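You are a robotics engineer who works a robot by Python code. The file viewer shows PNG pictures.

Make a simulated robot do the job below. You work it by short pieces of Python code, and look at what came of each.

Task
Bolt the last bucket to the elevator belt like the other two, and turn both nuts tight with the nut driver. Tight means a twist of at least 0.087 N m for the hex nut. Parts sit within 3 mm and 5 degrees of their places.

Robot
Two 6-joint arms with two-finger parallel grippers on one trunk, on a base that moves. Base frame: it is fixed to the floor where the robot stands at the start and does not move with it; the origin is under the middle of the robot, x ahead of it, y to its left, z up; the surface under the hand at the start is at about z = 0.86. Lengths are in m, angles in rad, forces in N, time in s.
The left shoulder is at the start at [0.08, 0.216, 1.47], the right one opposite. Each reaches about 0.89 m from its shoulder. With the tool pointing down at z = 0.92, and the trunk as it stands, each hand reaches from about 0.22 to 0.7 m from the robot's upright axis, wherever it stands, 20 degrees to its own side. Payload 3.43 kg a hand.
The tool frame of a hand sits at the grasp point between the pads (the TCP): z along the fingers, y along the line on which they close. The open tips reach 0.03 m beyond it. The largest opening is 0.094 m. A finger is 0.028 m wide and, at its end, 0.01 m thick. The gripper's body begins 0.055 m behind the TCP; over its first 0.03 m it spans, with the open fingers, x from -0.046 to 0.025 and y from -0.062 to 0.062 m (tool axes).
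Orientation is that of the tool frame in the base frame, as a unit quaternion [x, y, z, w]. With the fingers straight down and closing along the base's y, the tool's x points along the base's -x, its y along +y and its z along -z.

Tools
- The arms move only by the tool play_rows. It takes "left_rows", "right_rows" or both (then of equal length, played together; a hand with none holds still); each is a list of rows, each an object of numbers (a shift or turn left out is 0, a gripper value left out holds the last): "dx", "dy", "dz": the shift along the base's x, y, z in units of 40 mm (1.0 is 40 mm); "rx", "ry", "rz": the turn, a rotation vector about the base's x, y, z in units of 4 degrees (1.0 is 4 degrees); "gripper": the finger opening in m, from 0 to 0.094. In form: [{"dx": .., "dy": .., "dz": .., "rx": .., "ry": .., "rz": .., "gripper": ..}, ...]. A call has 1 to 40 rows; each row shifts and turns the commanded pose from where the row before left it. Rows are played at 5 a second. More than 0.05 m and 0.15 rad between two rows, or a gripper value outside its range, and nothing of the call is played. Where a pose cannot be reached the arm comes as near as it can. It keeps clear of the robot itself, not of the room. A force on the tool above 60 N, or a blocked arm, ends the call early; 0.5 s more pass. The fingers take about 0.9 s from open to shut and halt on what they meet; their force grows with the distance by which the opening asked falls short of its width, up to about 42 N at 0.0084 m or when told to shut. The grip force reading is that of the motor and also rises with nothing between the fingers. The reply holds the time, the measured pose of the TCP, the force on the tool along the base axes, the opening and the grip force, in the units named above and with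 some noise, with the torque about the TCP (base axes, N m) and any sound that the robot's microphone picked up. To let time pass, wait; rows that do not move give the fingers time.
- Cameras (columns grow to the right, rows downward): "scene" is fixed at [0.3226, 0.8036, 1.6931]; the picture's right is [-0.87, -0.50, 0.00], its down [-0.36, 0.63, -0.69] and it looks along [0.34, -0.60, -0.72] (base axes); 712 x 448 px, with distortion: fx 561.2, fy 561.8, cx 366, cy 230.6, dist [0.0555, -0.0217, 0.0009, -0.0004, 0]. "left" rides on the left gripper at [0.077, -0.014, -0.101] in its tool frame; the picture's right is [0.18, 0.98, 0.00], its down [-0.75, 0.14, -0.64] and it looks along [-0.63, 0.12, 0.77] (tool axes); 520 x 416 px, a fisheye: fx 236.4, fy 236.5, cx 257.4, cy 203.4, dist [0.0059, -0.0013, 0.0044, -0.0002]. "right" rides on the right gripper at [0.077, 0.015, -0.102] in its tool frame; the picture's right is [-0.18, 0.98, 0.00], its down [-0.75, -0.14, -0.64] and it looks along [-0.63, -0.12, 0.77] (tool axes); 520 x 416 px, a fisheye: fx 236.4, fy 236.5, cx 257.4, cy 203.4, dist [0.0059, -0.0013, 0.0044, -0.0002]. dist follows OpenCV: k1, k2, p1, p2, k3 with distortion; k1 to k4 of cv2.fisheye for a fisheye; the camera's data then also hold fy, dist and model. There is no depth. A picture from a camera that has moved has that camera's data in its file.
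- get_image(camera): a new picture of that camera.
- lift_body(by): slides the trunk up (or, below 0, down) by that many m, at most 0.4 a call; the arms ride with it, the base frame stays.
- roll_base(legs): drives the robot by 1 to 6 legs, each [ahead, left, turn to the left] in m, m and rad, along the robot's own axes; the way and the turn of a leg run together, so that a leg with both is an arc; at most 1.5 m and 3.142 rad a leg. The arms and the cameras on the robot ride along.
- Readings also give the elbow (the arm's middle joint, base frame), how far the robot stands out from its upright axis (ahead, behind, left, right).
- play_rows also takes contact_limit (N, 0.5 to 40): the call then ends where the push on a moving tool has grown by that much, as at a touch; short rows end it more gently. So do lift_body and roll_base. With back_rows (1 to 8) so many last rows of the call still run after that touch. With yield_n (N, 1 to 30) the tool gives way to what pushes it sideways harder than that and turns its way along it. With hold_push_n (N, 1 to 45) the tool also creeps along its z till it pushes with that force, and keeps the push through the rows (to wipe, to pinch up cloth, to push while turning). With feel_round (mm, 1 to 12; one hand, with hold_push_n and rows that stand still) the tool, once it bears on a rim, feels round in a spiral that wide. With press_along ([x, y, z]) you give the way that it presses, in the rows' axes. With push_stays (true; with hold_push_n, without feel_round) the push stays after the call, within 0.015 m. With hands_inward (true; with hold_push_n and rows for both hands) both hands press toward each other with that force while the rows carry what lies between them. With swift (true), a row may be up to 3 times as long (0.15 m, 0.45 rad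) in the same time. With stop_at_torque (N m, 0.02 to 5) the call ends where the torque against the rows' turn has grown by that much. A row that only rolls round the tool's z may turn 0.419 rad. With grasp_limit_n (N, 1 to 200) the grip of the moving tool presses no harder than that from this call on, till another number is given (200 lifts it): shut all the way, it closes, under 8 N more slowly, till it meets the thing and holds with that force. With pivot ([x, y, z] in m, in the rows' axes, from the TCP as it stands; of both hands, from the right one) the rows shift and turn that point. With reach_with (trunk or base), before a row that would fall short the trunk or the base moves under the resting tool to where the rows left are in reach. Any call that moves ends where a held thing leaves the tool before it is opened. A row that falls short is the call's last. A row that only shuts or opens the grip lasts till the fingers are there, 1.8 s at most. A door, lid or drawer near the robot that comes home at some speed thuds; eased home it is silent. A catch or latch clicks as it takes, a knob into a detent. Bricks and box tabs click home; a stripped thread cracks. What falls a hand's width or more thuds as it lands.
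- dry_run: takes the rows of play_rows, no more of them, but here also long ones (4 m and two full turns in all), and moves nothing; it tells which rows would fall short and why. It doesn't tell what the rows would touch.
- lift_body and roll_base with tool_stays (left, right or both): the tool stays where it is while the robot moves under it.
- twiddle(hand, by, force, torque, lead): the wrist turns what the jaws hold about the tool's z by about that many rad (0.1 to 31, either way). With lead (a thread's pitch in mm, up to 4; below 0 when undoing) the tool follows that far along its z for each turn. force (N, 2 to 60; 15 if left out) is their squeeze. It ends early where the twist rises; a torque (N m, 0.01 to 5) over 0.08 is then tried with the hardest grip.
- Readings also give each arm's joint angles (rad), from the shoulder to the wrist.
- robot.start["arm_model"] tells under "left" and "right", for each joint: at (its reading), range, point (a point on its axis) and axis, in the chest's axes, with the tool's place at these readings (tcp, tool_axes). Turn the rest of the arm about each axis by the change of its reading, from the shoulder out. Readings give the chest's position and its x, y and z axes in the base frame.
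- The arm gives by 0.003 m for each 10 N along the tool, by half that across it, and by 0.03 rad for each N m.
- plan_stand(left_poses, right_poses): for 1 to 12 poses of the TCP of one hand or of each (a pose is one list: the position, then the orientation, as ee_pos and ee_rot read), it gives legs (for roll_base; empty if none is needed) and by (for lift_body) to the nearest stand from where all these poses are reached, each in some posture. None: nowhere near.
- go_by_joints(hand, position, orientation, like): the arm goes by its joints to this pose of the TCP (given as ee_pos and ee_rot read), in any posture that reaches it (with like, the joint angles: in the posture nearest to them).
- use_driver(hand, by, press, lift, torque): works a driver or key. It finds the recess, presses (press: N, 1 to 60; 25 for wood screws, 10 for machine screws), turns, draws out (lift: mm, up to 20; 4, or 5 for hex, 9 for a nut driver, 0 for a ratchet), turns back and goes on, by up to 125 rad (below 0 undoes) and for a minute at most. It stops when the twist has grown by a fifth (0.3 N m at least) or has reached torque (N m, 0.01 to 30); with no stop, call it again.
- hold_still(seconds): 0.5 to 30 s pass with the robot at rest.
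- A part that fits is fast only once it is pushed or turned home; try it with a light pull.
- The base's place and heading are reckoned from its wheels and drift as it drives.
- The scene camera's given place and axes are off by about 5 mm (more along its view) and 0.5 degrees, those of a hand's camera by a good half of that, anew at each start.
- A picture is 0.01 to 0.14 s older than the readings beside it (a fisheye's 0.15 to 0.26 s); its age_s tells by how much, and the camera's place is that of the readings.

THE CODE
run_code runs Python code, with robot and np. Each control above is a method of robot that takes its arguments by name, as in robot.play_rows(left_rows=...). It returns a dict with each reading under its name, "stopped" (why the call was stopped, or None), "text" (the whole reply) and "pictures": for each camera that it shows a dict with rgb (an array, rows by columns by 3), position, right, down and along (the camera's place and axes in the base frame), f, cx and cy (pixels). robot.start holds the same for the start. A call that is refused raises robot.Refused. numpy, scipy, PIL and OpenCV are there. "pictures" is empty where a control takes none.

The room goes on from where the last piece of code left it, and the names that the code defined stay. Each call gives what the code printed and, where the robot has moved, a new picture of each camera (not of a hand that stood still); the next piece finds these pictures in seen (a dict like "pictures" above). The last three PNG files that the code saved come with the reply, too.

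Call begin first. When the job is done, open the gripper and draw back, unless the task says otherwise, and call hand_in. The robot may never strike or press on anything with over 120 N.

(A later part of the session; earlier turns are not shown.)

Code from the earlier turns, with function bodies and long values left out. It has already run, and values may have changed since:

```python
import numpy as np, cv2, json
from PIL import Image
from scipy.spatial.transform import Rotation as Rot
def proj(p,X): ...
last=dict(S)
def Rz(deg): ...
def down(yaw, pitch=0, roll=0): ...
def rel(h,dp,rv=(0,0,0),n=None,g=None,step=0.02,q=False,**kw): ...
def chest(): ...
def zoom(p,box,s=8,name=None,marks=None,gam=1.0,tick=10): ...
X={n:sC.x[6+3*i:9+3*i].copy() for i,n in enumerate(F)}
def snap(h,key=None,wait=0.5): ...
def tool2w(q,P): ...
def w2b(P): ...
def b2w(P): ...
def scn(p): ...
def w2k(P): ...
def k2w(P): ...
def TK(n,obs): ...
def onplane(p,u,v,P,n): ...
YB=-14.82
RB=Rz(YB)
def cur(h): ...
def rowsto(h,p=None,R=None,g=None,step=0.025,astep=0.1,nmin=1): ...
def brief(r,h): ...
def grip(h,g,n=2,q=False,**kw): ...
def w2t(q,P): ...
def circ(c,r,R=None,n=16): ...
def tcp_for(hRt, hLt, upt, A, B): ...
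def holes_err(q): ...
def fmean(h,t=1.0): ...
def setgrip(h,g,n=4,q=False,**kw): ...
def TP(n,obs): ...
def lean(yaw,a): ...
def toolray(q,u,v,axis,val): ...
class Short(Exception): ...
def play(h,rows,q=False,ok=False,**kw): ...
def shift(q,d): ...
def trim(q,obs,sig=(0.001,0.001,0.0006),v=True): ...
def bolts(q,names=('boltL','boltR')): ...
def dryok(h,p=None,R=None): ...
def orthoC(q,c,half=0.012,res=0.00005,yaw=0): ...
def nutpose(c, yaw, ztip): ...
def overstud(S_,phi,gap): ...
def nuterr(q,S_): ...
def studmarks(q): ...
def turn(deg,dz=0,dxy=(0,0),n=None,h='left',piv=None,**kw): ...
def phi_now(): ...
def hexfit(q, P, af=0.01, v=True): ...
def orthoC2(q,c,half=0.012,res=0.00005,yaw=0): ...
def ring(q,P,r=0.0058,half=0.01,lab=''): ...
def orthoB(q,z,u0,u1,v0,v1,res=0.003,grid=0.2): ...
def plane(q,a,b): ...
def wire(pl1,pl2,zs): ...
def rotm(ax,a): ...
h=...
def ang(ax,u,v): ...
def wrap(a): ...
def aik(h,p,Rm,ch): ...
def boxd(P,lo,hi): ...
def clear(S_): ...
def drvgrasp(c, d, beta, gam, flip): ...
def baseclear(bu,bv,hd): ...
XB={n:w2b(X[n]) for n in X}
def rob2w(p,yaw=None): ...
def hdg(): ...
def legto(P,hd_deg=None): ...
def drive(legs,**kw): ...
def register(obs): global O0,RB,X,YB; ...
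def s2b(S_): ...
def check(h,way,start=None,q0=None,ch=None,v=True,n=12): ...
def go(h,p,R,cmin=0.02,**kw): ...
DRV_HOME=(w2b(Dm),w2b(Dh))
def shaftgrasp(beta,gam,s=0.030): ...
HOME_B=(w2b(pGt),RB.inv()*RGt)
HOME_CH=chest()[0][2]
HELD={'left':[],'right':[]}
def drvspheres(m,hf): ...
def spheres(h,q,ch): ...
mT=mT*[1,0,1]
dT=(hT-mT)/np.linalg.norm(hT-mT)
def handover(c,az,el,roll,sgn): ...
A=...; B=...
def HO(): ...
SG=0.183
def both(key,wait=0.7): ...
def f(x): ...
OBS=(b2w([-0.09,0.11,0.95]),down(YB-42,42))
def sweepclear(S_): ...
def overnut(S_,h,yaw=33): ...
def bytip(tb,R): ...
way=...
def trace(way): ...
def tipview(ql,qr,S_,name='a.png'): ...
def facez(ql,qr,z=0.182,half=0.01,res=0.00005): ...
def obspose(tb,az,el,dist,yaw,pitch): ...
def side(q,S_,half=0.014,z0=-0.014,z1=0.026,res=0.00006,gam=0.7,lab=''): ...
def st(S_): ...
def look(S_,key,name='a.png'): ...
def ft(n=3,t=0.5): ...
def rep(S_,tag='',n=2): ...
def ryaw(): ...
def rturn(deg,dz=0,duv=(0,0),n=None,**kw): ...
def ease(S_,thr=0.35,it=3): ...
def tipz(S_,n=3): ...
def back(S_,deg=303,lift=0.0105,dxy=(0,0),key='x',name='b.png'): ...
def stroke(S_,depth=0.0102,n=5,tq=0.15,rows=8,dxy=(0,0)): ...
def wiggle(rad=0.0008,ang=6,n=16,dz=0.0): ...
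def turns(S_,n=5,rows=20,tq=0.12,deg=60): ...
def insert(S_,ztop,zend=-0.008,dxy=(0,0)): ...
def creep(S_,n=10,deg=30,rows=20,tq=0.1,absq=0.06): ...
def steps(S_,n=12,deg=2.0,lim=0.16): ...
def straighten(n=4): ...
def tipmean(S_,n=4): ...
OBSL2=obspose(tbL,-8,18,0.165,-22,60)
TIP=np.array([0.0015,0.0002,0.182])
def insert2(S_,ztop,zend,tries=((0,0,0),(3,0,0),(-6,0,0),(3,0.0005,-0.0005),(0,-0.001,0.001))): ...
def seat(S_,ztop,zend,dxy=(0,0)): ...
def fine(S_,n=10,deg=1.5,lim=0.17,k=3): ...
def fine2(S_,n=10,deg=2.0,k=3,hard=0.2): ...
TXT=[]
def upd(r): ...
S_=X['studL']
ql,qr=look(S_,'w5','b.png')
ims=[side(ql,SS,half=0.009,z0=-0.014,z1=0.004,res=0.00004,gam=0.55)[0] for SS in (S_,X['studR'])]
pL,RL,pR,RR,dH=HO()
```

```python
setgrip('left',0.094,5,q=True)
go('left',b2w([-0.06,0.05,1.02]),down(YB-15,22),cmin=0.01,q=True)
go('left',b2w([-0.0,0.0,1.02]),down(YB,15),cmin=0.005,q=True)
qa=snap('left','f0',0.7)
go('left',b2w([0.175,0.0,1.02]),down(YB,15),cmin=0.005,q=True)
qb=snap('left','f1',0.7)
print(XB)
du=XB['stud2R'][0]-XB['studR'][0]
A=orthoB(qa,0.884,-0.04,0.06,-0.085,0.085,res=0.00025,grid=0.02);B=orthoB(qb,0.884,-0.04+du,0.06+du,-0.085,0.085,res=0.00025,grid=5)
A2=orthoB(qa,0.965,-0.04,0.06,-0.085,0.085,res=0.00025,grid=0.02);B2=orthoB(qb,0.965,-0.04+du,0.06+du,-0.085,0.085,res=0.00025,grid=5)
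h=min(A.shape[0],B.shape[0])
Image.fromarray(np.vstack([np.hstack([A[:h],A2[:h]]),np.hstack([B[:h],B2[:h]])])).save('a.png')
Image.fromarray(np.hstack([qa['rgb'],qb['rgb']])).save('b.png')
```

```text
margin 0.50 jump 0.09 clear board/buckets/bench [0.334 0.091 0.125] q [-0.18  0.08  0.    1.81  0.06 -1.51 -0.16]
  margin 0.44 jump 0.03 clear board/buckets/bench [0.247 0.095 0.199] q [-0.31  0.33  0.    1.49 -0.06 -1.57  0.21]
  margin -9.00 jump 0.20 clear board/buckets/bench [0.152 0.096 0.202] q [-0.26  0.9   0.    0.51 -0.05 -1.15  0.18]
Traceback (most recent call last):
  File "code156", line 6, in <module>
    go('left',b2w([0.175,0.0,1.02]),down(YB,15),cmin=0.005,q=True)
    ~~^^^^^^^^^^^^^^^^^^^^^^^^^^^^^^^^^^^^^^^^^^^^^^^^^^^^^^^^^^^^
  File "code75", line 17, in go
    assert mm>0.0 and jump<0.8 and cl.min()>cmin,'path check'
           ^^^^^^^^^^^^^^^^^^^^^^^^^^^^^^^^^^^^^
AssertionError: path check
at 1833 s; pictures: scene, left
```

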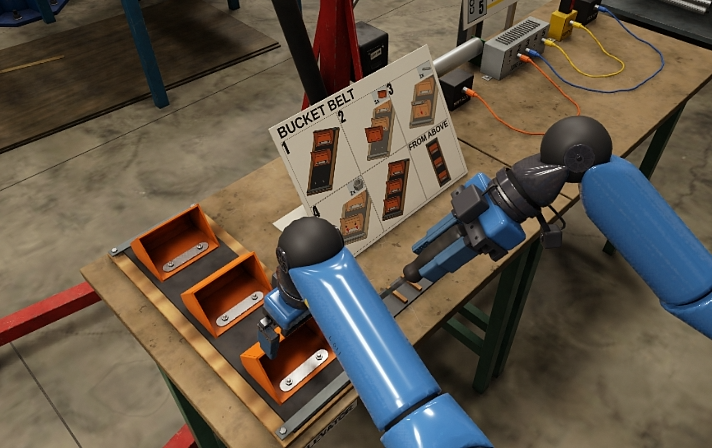

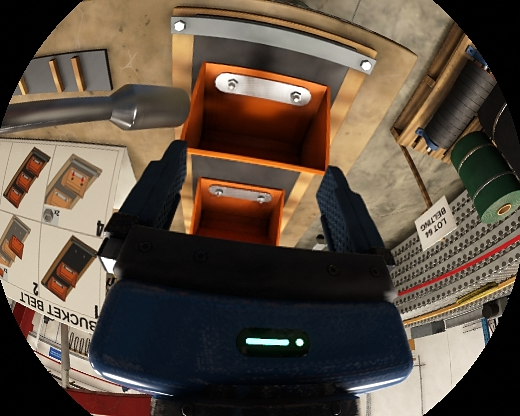

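```python
p_,R_=cur('right');tip=p_+R_.apply(TIP);pl,Rl=cur('left')
print('tip bench',w2b(tip),'in left tool',Rl.inv().apply(tip-pl),fmean('right',0.5),last['left_mean force'])
print({k:np.round(v,4) for k,v in XB.items()})
du=XB['stud2R'][0]-XB['studR'][0]
A=orthoB(qa,0.884,-0.04,0.06,-0.085,0.085,res=0.00025,grid=0.02);B=orthoB(qa,0.884,-0.04+du,0.06+du,-0.085,0.085,res=0.00025,grid=5)
A2=orthoB(qa,0.965,-0.04,0.06,-0.085,0.085,res=0.00025,grid=0.02);B2=orthoB(qa,0.965,-0.04+du,0.06+du,-0.085,0.085,res=0.00025,grid=5)
h=min(A.shape[0],B.shape[0])
Image.fromarray(np.vstack([np.hstack([A[:h],A2[:h]]),np.hstack([B[:h],B2[:h]])])).save('a.png')
sc=scn() if callable(scn) else None
Image.fromarray(seen['scene']['rgb'][190:440,100:400]).resize((1200,1000),Image.BICUBIC).save('b.png')
```

```text
tip bench [-0.0591 -0.0406  1.0307] in left tool [ 0.0536 -0.0397 -0.0248] [ 0.26 -0.48 -1.47] [-0.34, -0.16, 0.08]
{'boltR': array([-0.0539, -0.0877,  0.885 ]), 'boltL': array([-0.0538,  0.0882,  0.8851]), 'studR': array([ 0.    , -0.0319,  0.8943]), 'studL': array([-0.    ,  0.0319,  0.8945]), 'bR': array([ 0.1579, -0.0638,  0.8795]), 'bL': array([0.1577, 0.0647, 0.8792]), 'tR': array([ 0.2013, -0.0638,  0.9669]), 'tL': array([0.1989, 0.065 , 0.9672]), 'nR': array([ 0.1729, -0.0311,  0.8959]), 'nL': array([0.1738, 0.032 , 0.8964]), 'nutA': array([ 0.0042, -0.4049,  0.8778]), 'nutB': array([ 0.0044, -0.3498,  0.8777]), 'phR': array([ 0.0232, -0.2638,  0.8758]), 'phL': array([ 0.0198, -0.2002,  0.8762]), 'bhR': array([-0.0364, -0.5663,  0.8619]), 'bhL': array([-0.0093, -0.5084,  0.8619]), 'stud2R': array([ 0.175 , -0.0319,  0.8943]), 'stud2L': array([0.175 , 0.0319, 0.8945]), 'stud3R': array([ 0.35  , -0.0319,  0.8943]), 'stud3L': array([0.35  , 0.0319, 0.8945])}
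Traceback (most recent call last):
  File "code157", line 10, in <module>
    sc=scn() if callable(scn) else None
       ~~~^^
TypeError: scn() missing 1 required positional argument: 'p'
at 1833 s; pictures: scene, a.png
```

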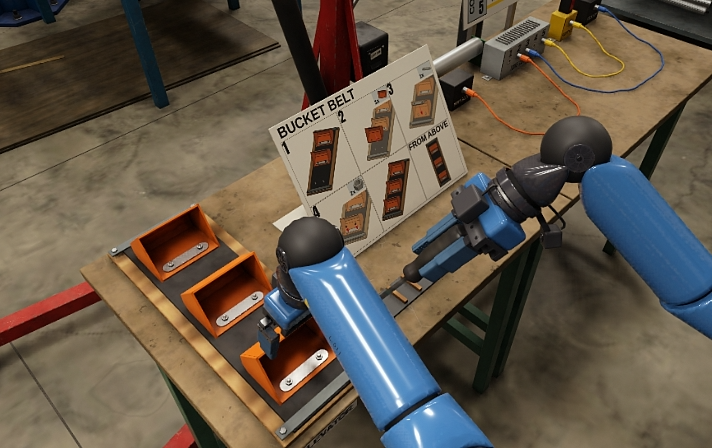

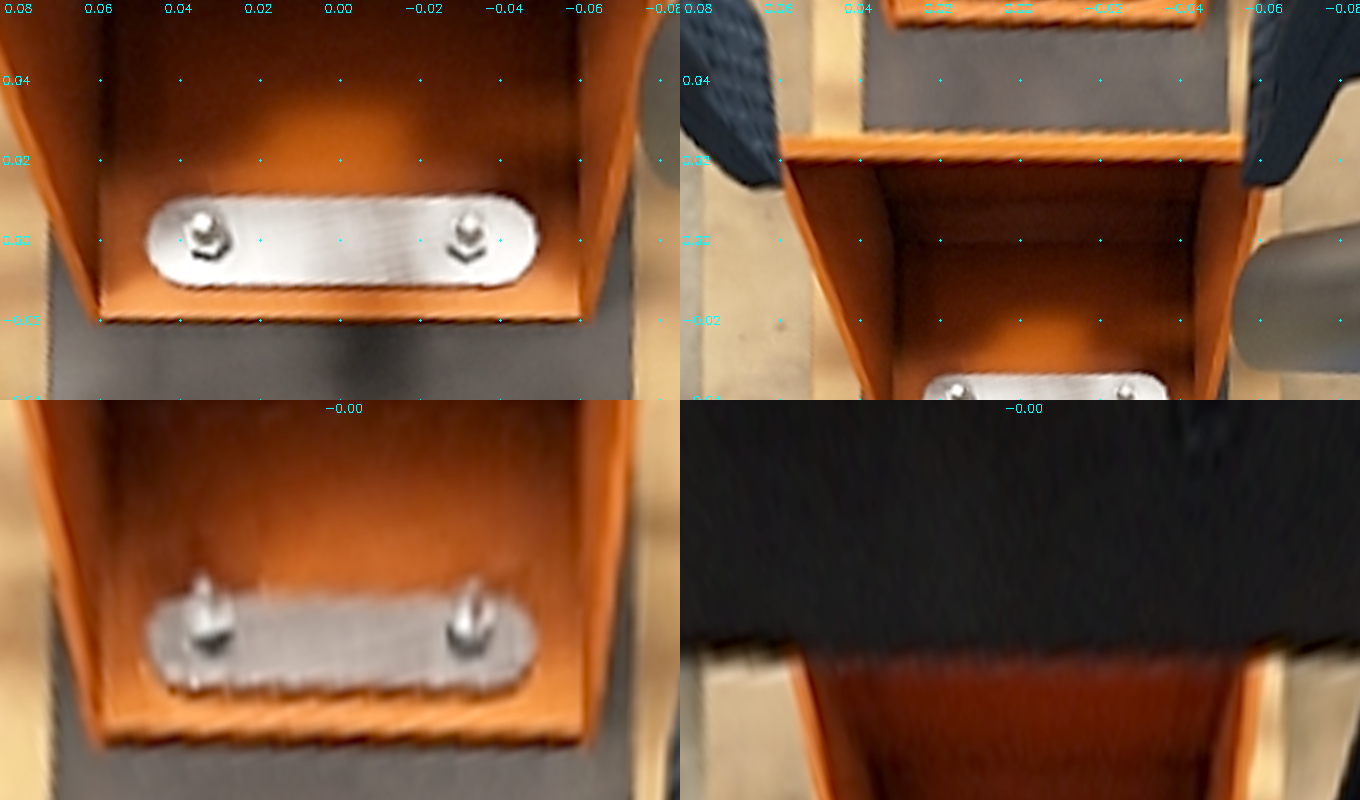

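```python
p_,R_=cur('right');rel('right',R_.apply([0,0,-0.07]),step=0.015,q=True)
def gap(h,way,other_q=None):
    o='left' if h=='right' else 'right'
    A=spheres(o,last[o+'_joint angles'] if other_q is None else other_q,chest());p0,R0=cur(h);q=np.array(last[h+'_joint angles'])
    for p1,R1 in way:
        rv=(R1*R0.inv()).as_rotvec();ds=[]
        for t in np.linspace(0,1,9)[1:]:
            s=aik(h,p0+(p1-p0)*t,(Rot.from_rotvec(rv*t)*R0).as_matrix(),chest());q=min(s,key=lambda a:np.abs(a[0]-q).max())[0];B=spheres(h,q,chest())
            ds.append((np.linalg.norm(A[:,None,:3]-B[None,:,:3],axis=2)-A[:,None,3]-B[None,:,3]).min())
        print('  gap',np.round(ds,3));p0,R0=p1,R1
    return q
preL=pL-RL.apply([0,0,0.11])
print(w2b(preL),RB.inv().apply(RL.apply(np.eye(3))))
midL=(b2w([-0.03,0.14,1.12]),down(YB-20,25))
check('left',[midL,(preL,RL)]);qpre=gap('left',[midL,(preL,RL)])
check('right',[(pR,RR)]);gap('right',[(pR,RR)],qpre)
```

```text
[0.0067 0.1294 1.2016] [[ 0.4396  0.6076 -0.6615]
 [ 0.842  -0.0224  0.539 ]
 [ 0.3127 -0.7939 -0.5214]]
  margin 0.24 jump 0.05 clear board/buckets/bench [0.261 0.104 0.21 ] q [ 0.08  0.23  0.    1.92  0.21 -1.77 -0.43]
  margin 0.18 jump 0.12 clear board/buckets/bench [0.421 0.208 0.303] q [ 0.31  0.45  0.    1.59  1.08 -1.83 -1.85]
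  gap [0.056 0.068 0.084 0.102 0.121 0.141 0.162 0.184]
  gap [0.192 0.201 0.211 0.221 0.232 0.243 0.254 0.265]
  margin 0.09 jump 0.10 clear board/buckets/bench [0.2   0.111 0.216] q [-0.08  0.3   0.    1.57  1.09 -1.3  -0.16]
  gap [0.242 0.221 0.202 0.185 0.172 0.161 0.156 0.155]
at 1834 s; pictures: scene, right
```

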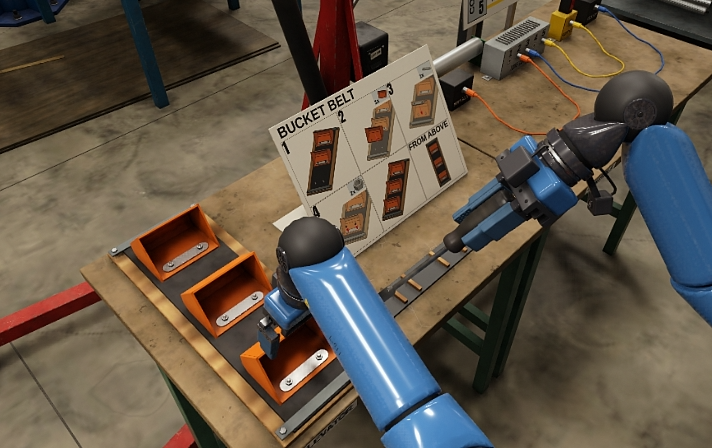

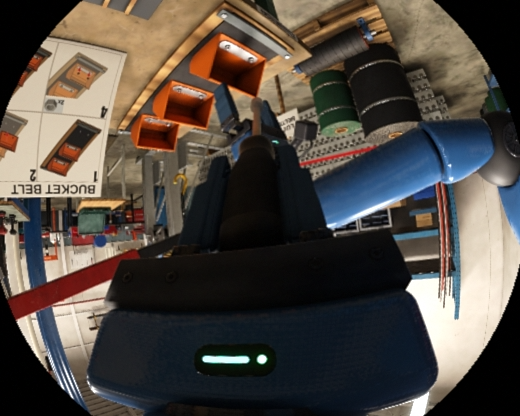

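```python
go('left',*midL,q=True);go('left',preL,RL,q=True)
setgrip('left',0.04,4,q=True)
go('right',pR,RR,step=0.015,q=True)
go('left',pL-RL.apply([0,0,0.05]),RL,step=0.012,q=True)
ql,qr=both('g0')
pr_,Rr_=qr['tcp'];pl_,Rl_=ql['tcp']
ax=np.array([tool2w(qr,TIP*np.array([s,s,s])) for s in (1,0.86,0.7,0.55,0.4,0.32)])
print(Rl_.inv().apply(ax-pl_).round(4))
im=zoom(ql,[130,0,390,260],4,marks=proj(ql,ax));Image.fromarray(im).save('a.png')
```

```text
margin 0.24 jump 0.05 clear board/buckets/bench [0.261 0.104 0.21 ] q [ 0.08  0.23  0.    1.92  0.21 -1.77 -0.43]
  margin 0.18 jump 0.12 clear board/buckets/bench [0.423 0.21  0.304] q [ 0.3   0.45  0.    1.59  1.08 -1.83 -1.85]
  margin 0.09 jump 0.10 clear board/buckets/bench [0.2   0.111 0.216] q [-0.08  0.3   0.    1.57  1.09 -1.3  -0.16]
  margin 0.19 jump 0.01 clear board/buckets/bench [0.389 0.208 0.293] q [ 0.2   0.43  0.    1.53  1.03 -1.7  -1.88]
[[ 0.0793 -0.0008  0.0393]
 [ 0.0567 -0.0007  0.0512]
 [ 0.031  -0.0006  0.0648]
 [ 0.0068 -0.0005  0.0776]
 [-0.0173 -0.0004  0.0903]
 [-0.0302 -0.0003  0.0971]]
at 1848 s; pictures: scene, right, left, a.png
```

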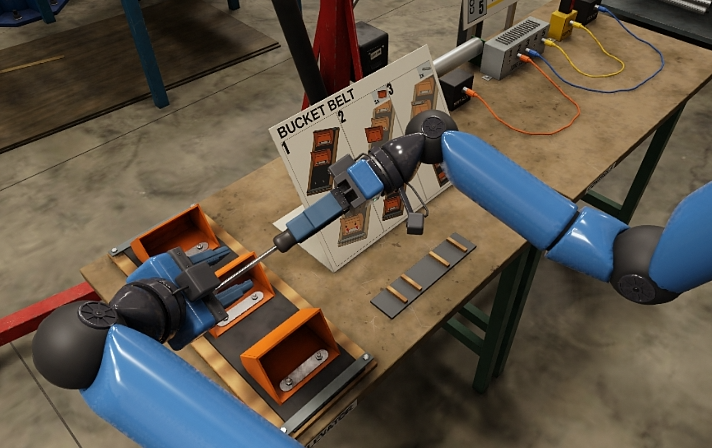

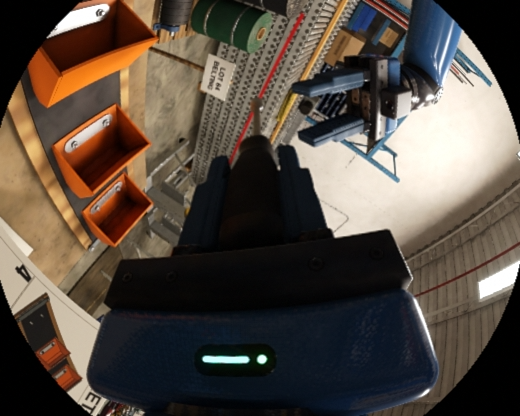

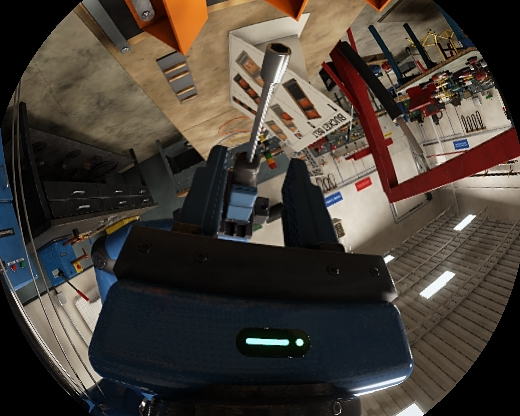

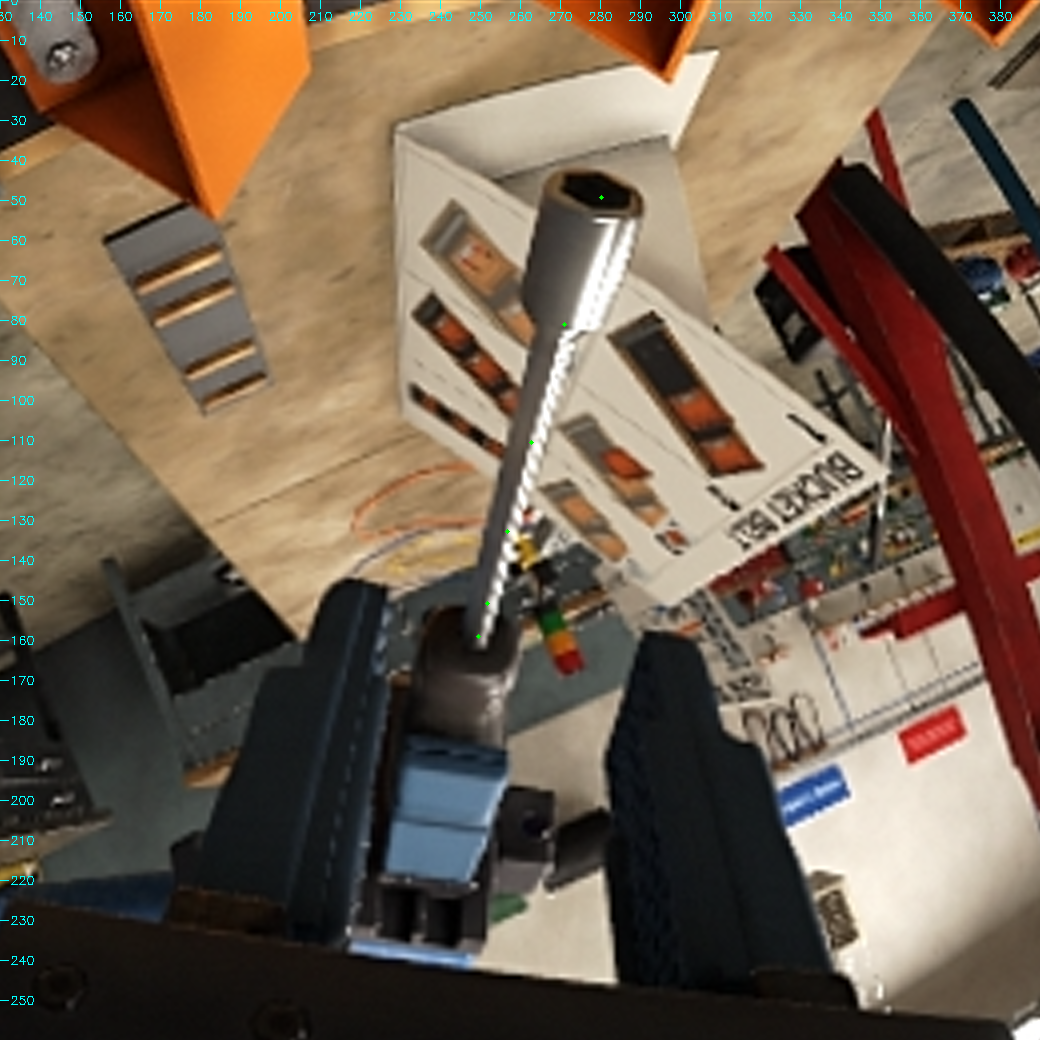

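```python
pl_,Rl_=cur('left')
rel('left',Rl_.apply([0,-0.0018,0.056]),n=8,contact_limit=4,q=True)
ql,qr=both('g1');pl_,Rl_=ql['tcp']
ax=np.array([tool2w(qr,TIP*np.array([s,s,s])) for s in (1,0.86,0.7,0.55,0.4,0.32)])
print(Rl_.inv().apply(ax-pl_).round(4))
setgrip('left',0.016,4,q=True)
ql2=snap('left','g2')
Image.fromarray(np.hstack([zoom(q,[170,0,340,230],4,marks=proj(q,ax)) for q in (ql,ql2)])).save('a.png')
print(last['left_mean force'],last['right_mean force'])
```

```text
[[ 0.0789  0.001  -0.0164]
 [ 0.0564  0.0011 -0.0045]
 [ 0.0306  0.0012  0.0091]
 [ 0.0064  0.0013  0.0218]
 [-0.0177  0.0015  0.0345]
 [-0.0306  0.0015  0.0413]]
[-0.17, -0.17, -0.07] [0.34, -0.18, -1.2]
at 1853 s; pictures: scene, left, a.png
```

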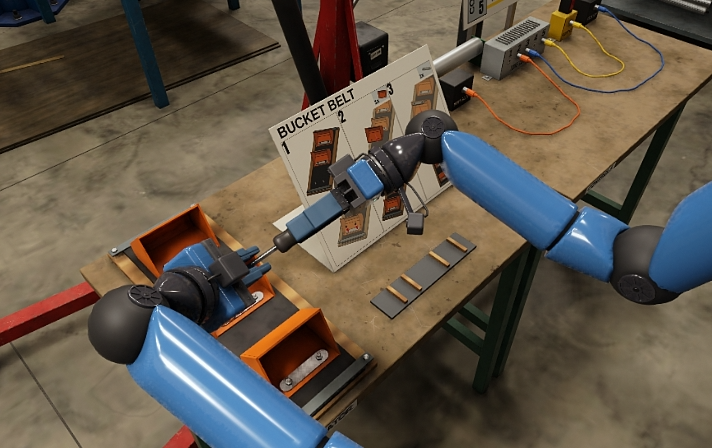

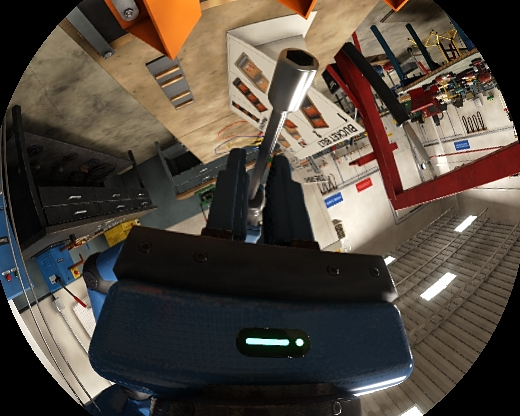

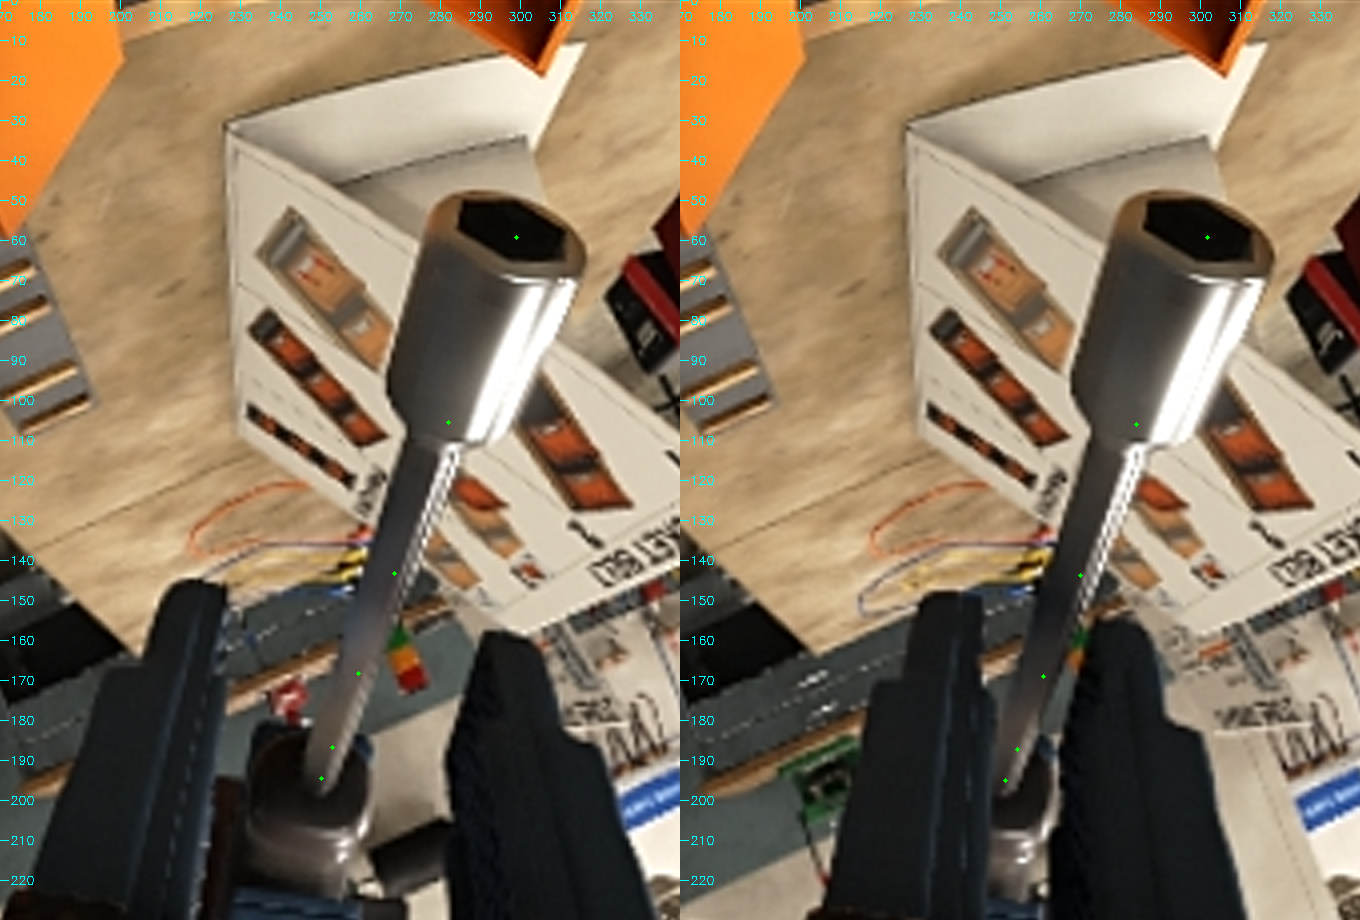

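```python
setgrip('left',0.0,6)
ql2=snap('left','g3',1.0)
print(last['left_mean force'],last['right_mean force'],last['left_opening'],last['left_gripper_force'])
assert 0.003<last['left_opening']<0.01 and last['left_gripper_force']>25
setgrip('right',0.055,6)
ql3=snap('left','g4',1.0)
print(last['left_mean force'],last['right_mean force'],last['left_opening'],last['left_gripper_force'])
Image.fromarray(np.hstack([zoom(q,[170,0,340,250],4) for q in (ql2,ql3)])).save('a.png')
```

```text
left t1854.7 pos [0.6993 0.46   1.14  ] z [ 0.104 -0.848 -0.52 ] y [ 0.808 -0.233  0.541] F [1.1, -0.82, -0.26] T [0.04, 0.08, 0.11] op 0.006 gf 41.8 stop: None
[1.86, -1.41, 0.19] [-1.81, 1.58, -1.39] 0.006 42.2
right t1857.5 pos [0.6609 0.3635 1.1597] z [ 0.465  0.818 -0.339] y [-0.355  0.523  0.774] F [-0.43, 0.37, -0.08] T [-0.01, -0.01, -0.04] op 0.0553 gf 0.0 stop: None
[0.15, 0.14, 0.17] [0.02, -0.1, -0.06] 0.006 42.1
at 1859 s; pictures: scene, right, left, a.png
```

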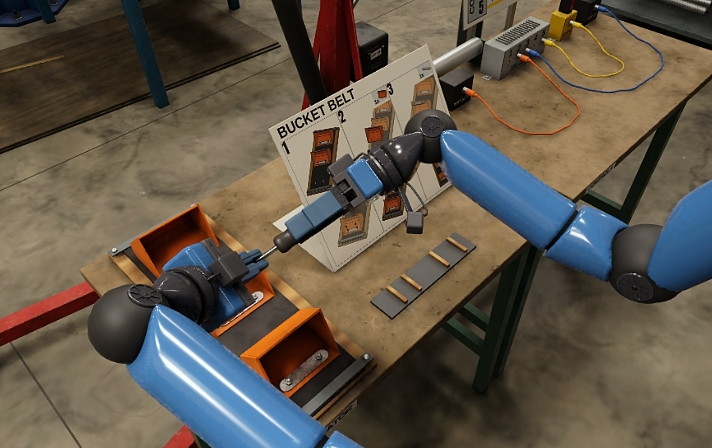

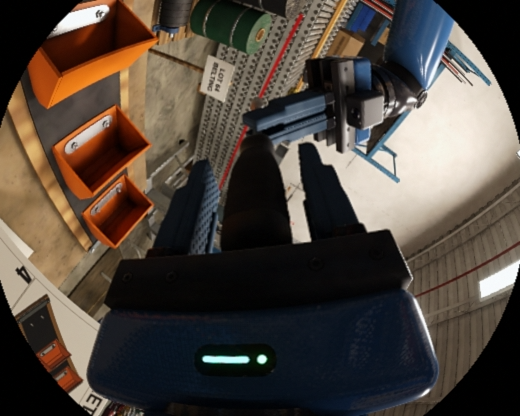

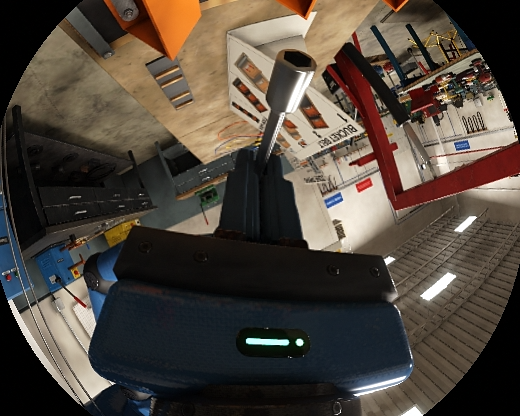

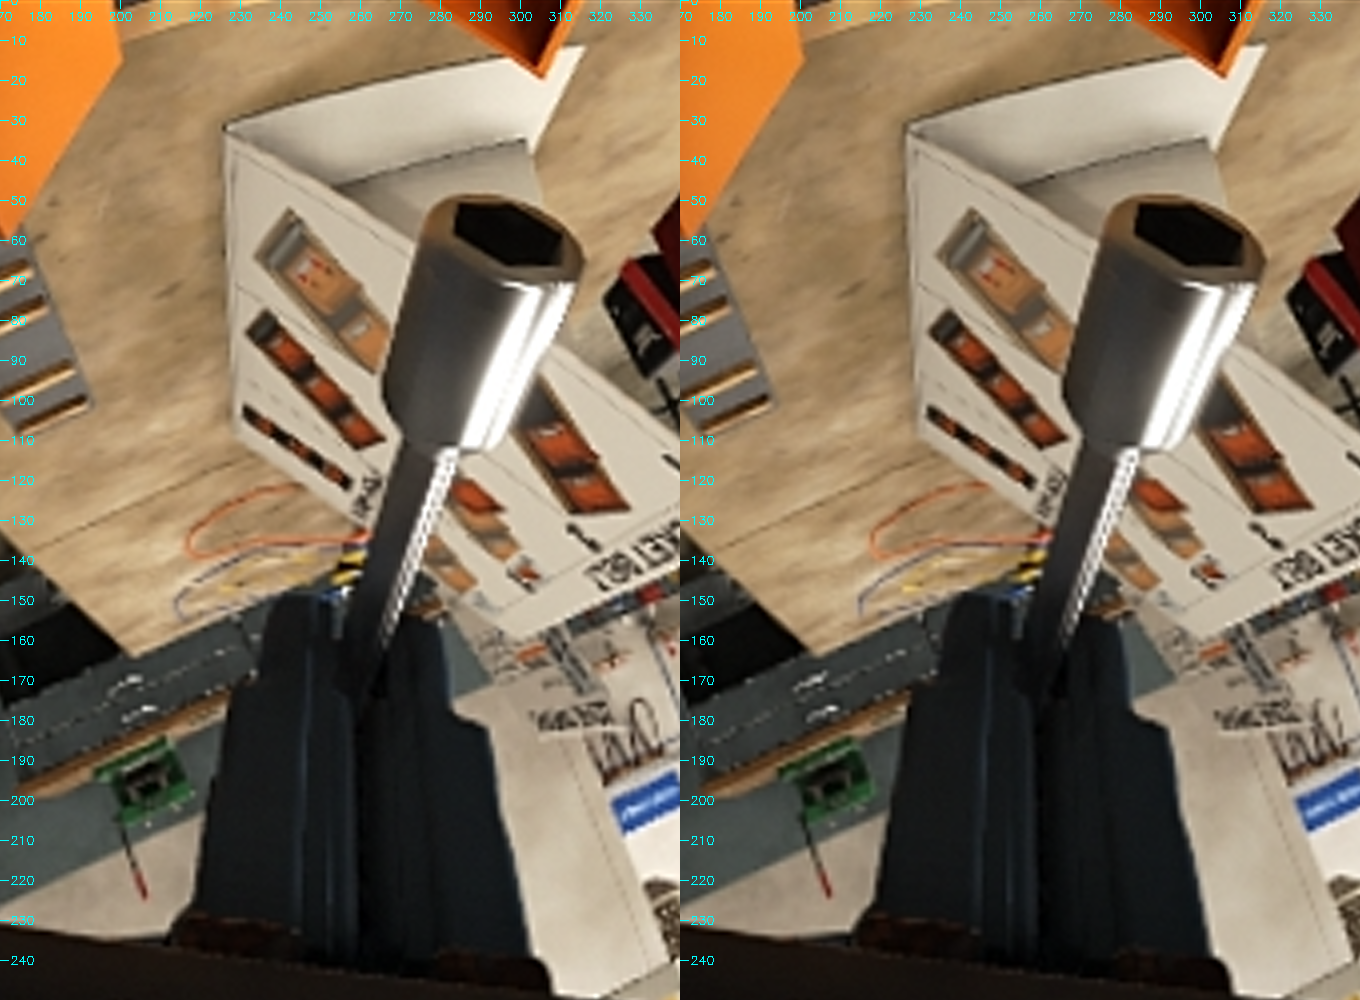

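```python
p_,R_=cur('right');rel('right',R_.apply([0,0,-0.105]),step=0.012,contact_limit=3,q=True)
mT2=np.array([0.080,0.0,-0.0168])
HELD['right']=[];HELD['left']=drvspheres(mT2,mT2+dT*0.126)
parkR=(rob2w([0.36,-0.54,chest()[0][2]-0.27]),down(hdg()-48,58))
check('right',[parkR])
RG=RB*HOME_B[1];RG2=lean(YB,22)*RG
# left pose in the robot frame of the final stance
STB=np.array([-0.327,-0.151,0]);STH=-19.7
prob=Rz(-STH).apply(np.array([0.43,0.02,1.19])-STB);Rrob=Rz(-STH)*RB.inv()*RG2
carry=(rob2w(prob),Rz(hdg())*Rrob);print(prob,w2b(carry[0]))
check('left',[carry])
ql=snap('left','g5')
```

```text
  margin 0.06 jump 0.16 clear board/buckets/bench [0.262 0.291 0.311] q [ 0.87 -0.08  0.    2.46  0.02 -1.36 -0.02]
[0.655  0.4162 1.19  ] [0.0467 0.3552 1.19  ]
  margin 0.26 jump 0.04 clear board/buckets/bench [0.254 0.14  0.235] q [ 0.52  0.68  0.    1.35  0.6  -1.74 -1.86]
at 1864 s; pictures: scene, right
```

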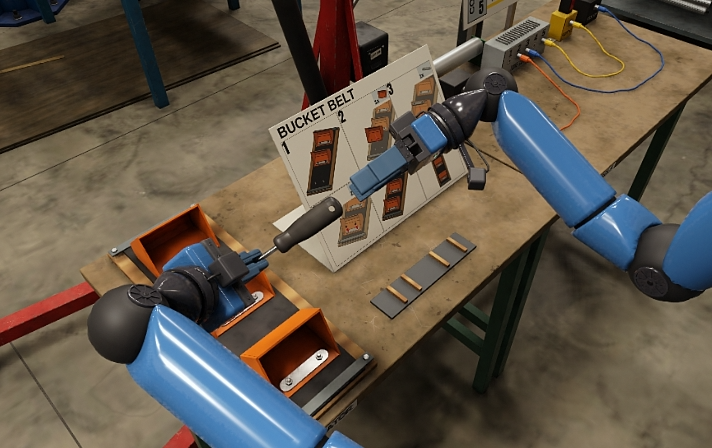

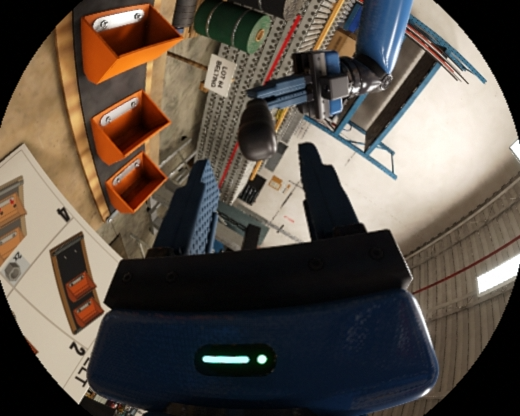

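```python
go('left',*carry,step=0.015,astep=0.06)
go('right',*parkR)
print(last['stands out'],last['robot x, y, heading'],w2b([*last['robot x, y, heading'][:2],0]),hdg()-YB,last['left_opening'])
```

```text
margin 0.25 jump 0.04 clear board/buckets/bench [0.254 0.14  0.235] q [ 0.52  0.68  0.    1.35  0.6  -1.74 -1.86]
left t1868.4 pos [0.7855 0.7668 1.1897] z [ 0.385 -0.446 -0.808] y [ 0.898 -0.02   0.439] F [-0.1, -0.2, -1.1] T [0.02, 0.02, -0.01] op 0.006 gf 41.7 stop: None
  margin 0.06 jump 0.16 clear board/buckets/bench [0.262 0.291 0.311] q [ 0.87 -0.08  0.    2.45  0.02 -1.36 -0.02]
right t1873.0 pos [ 0.3305 -0.1266  1.234 ] z [ 0.454 -0.718 -0.528] y [ 0.844  0.536 -0.003] F [0.2, 0.8, 0.3] T [0.01, -0.03, -0.01] op 0.0553 gf 0.0 stop: None
[0.684, 0.411, 0.555, 0.589] [0.0681, 0.4671, -0.171] [-0.5695 -0.1166  0.    ] 5.011256446514659 0.006
at 1873 s; pictures: scene, right, left
```

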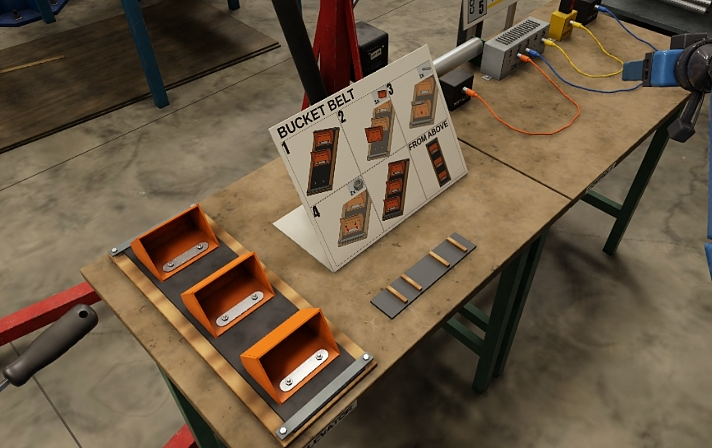

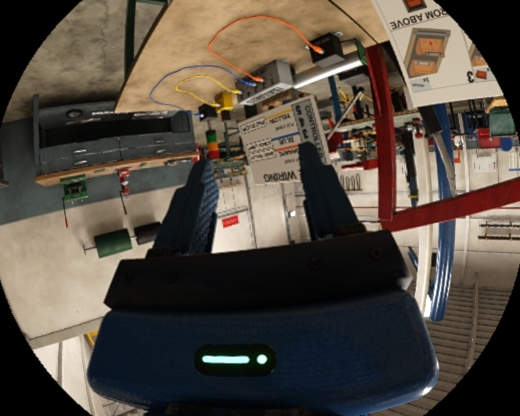

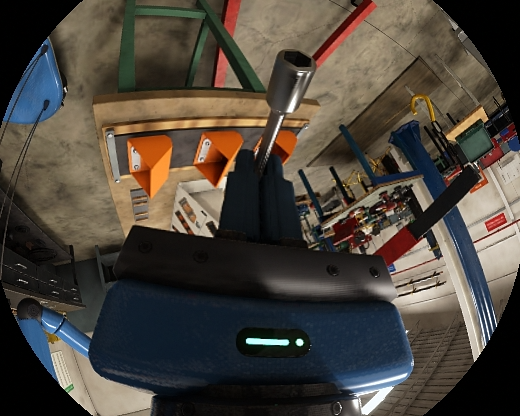

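```python
drive([[0,0,float(np.radians(STH-(hdg()-YB)))]])
drive([legto(b2w([-0.41,-0.145,0]))])
ql=snap('left','h0',0.7)
names=['boltR','boltL','studR','studL','stud2R','stud2L','stud3R','stud3L']
uv=proj(ql,np.array([X[n] for n in names]));print(dict(zip(names,uv.round(1).tolist())))
Image.fromarray(zoom(ql,[0,0,520,260],2.6,marks=uv,tick=20)).save('a.png')
```

```text
base [-0.568  -0.1172] hd -19.3 stop None [-0.3, -0.1, -1.0] [-0.3, -0.1, -0.1]
base [-0.4172 -0.1435] hd -19.0 stop None [0.9, 0.3, -1.9] [0.8, 0.1, 0.0]
{'boltR': [18.4, 154.4], 'boltL': [-45.2, 103.6], 'studR': [15.3, 131.0], 'studL': [-8.3, 110.5], 'stud2R': [89.3, 84.0], 'stud2L': [69.7, 54.4], 'stud3R': [193.1, 42.5], 'stud3L': [185.4, 6.8]}
at 1878 s; pictures: scene, right, left, a.png
```

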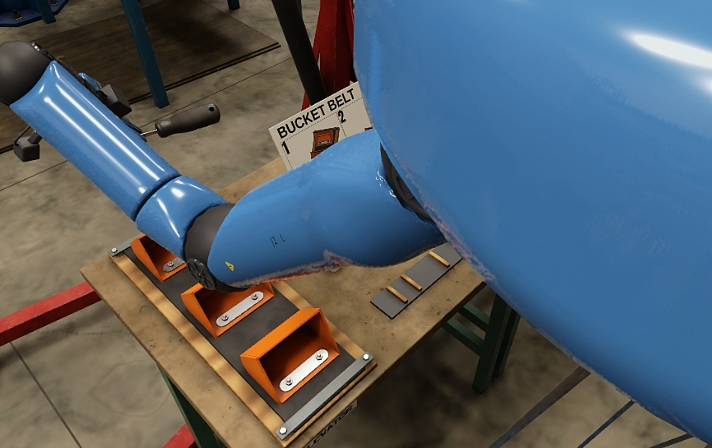

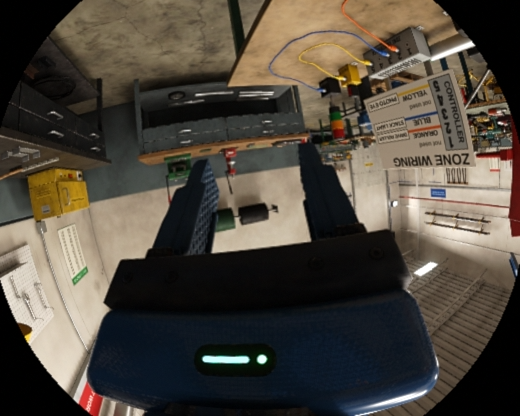

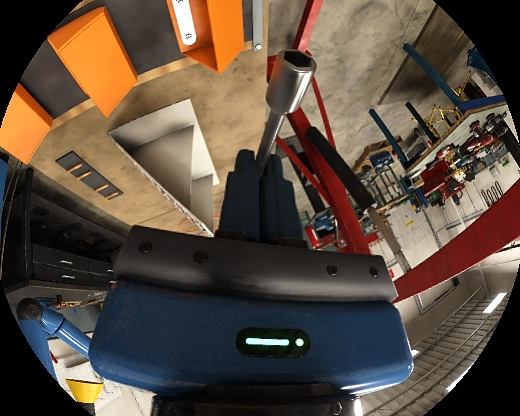

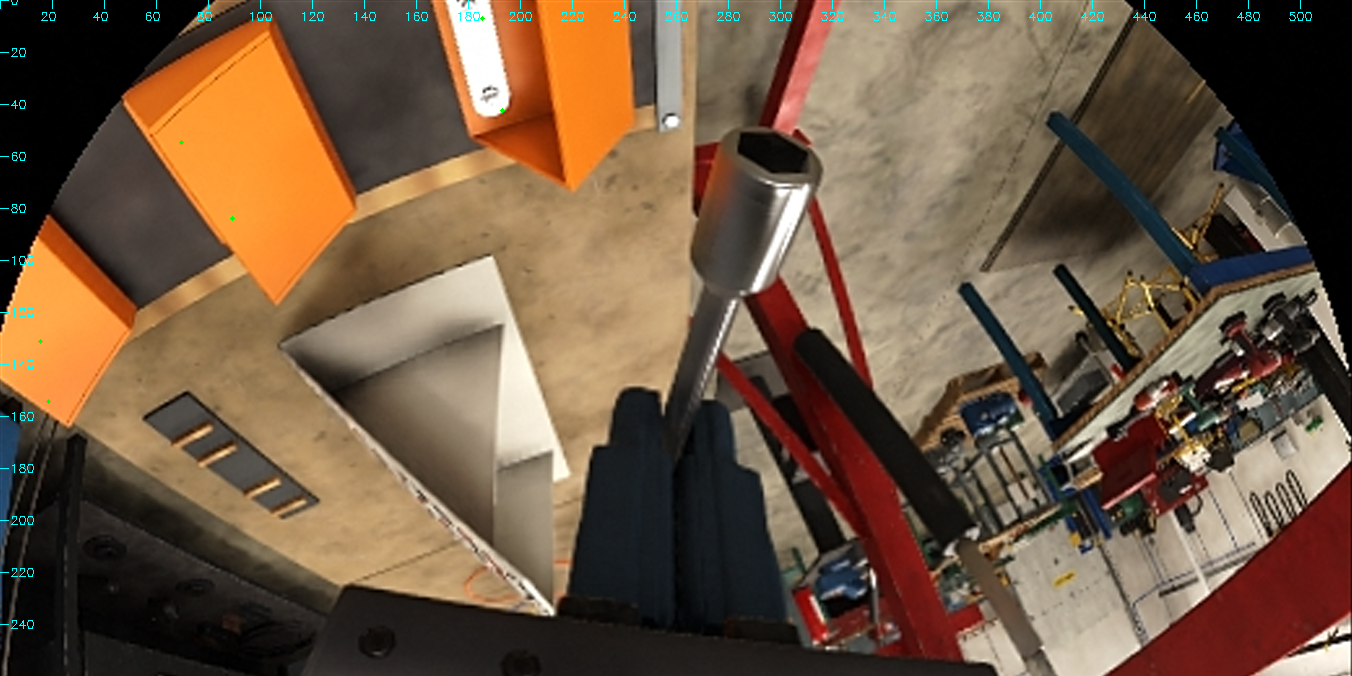

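```python
tR=np.array([0.200,-0.0640,0.967]);d175=np.array([0.175,0,0])
obs=[(ql,XB['stud3R'],np.array([188.5,35.8])),(ql,tR+d175,np.array([220.3,73.2])),(ql,tR,np.array([106.5,116.7])),(ql,tR-d175,np.array([26.3,163.3]))]
register(obs)
bpts=b2w(np.array([[0.131,-0.186,0.86],[0.281,-0.186,1.124],[0.485,-0.1,0.86],[0.485,0.0,0.86],DRV_HOME[0],DRV_HOME[1]]))
uv=proj(ql,np.vstack([bpts,b2w(np.array([o[1] for o in obs]))]))
Image.fromarray(zoom(ql,[0,0,520,260],2.6,marks=uv,tick=20)).save('a.png')
```

```text
shift mm [-1.3331  7.7604] deg 0.940154079921204 res [ 1.3  0.4  0.6 -0.8 -0.7  0.3 -1.   1.8]
base [-0.4164 -0.1438] hd -19.9
at 1878 s; pictures: a.png
```

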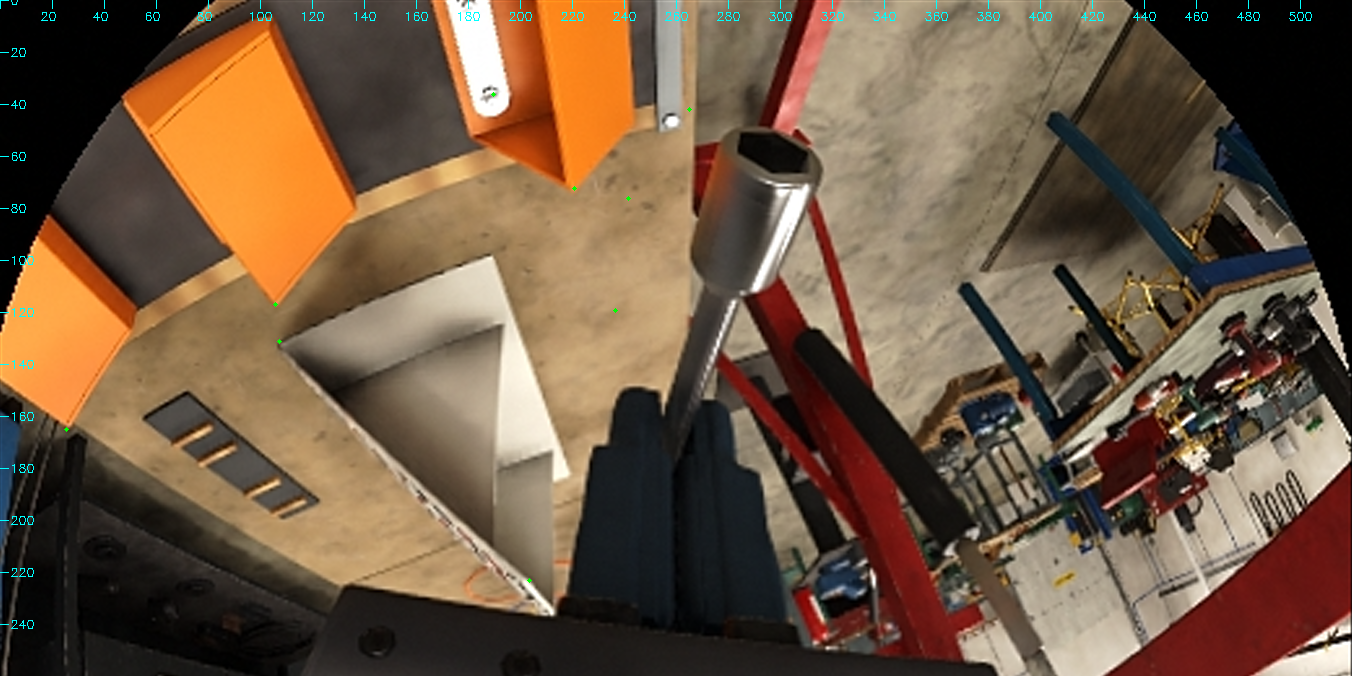

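```python
drive([legto(b2w([-0.327,-0.151,0]))])
ql=snap('left','h1',0.7)
pts=np.array([tR+d175,tR,[0.131,-0.186,0.86],XB['stud3R'],DRV_HOME[0],DRV_HOME[1],[0.485,-0.1,0.86],[0.485,-0.3,0.86]])
uv=proj(ql,b2w(pts));print(uv.round(1))
Image.fromarray(zoom(ql,[0,0,400,260],3.4,marks=uv,tick=10)).save('a.png')
print(w2b(cur('left')[0]),w2b(cur('right')[0]),w2b(last['left_elbow']),w2b(last['right_elbow']))
```

```text
base [-0.3286 -0.1536] hd -19.8 stop None [0.8, -0.1, -0.4] [-0.4, 0.3, 0.0]
[[160.   89. ]
 [ 58.6 139.5]
 [ 74.6 145.9]
 [133.6  52.7]
 [199.2  86.2]
 [201.5 129.1]
 [219.7  48.9]
 [230.7 117.5]]
[0.4297 0.0162 1.1903] [-0.1746 -0.7823  1.2343] [0.0721 0.0673 1.2481] [-0.3276 -0.3877  1.1406]
at 1880 s; pictures: scene, right, left, a.png
```

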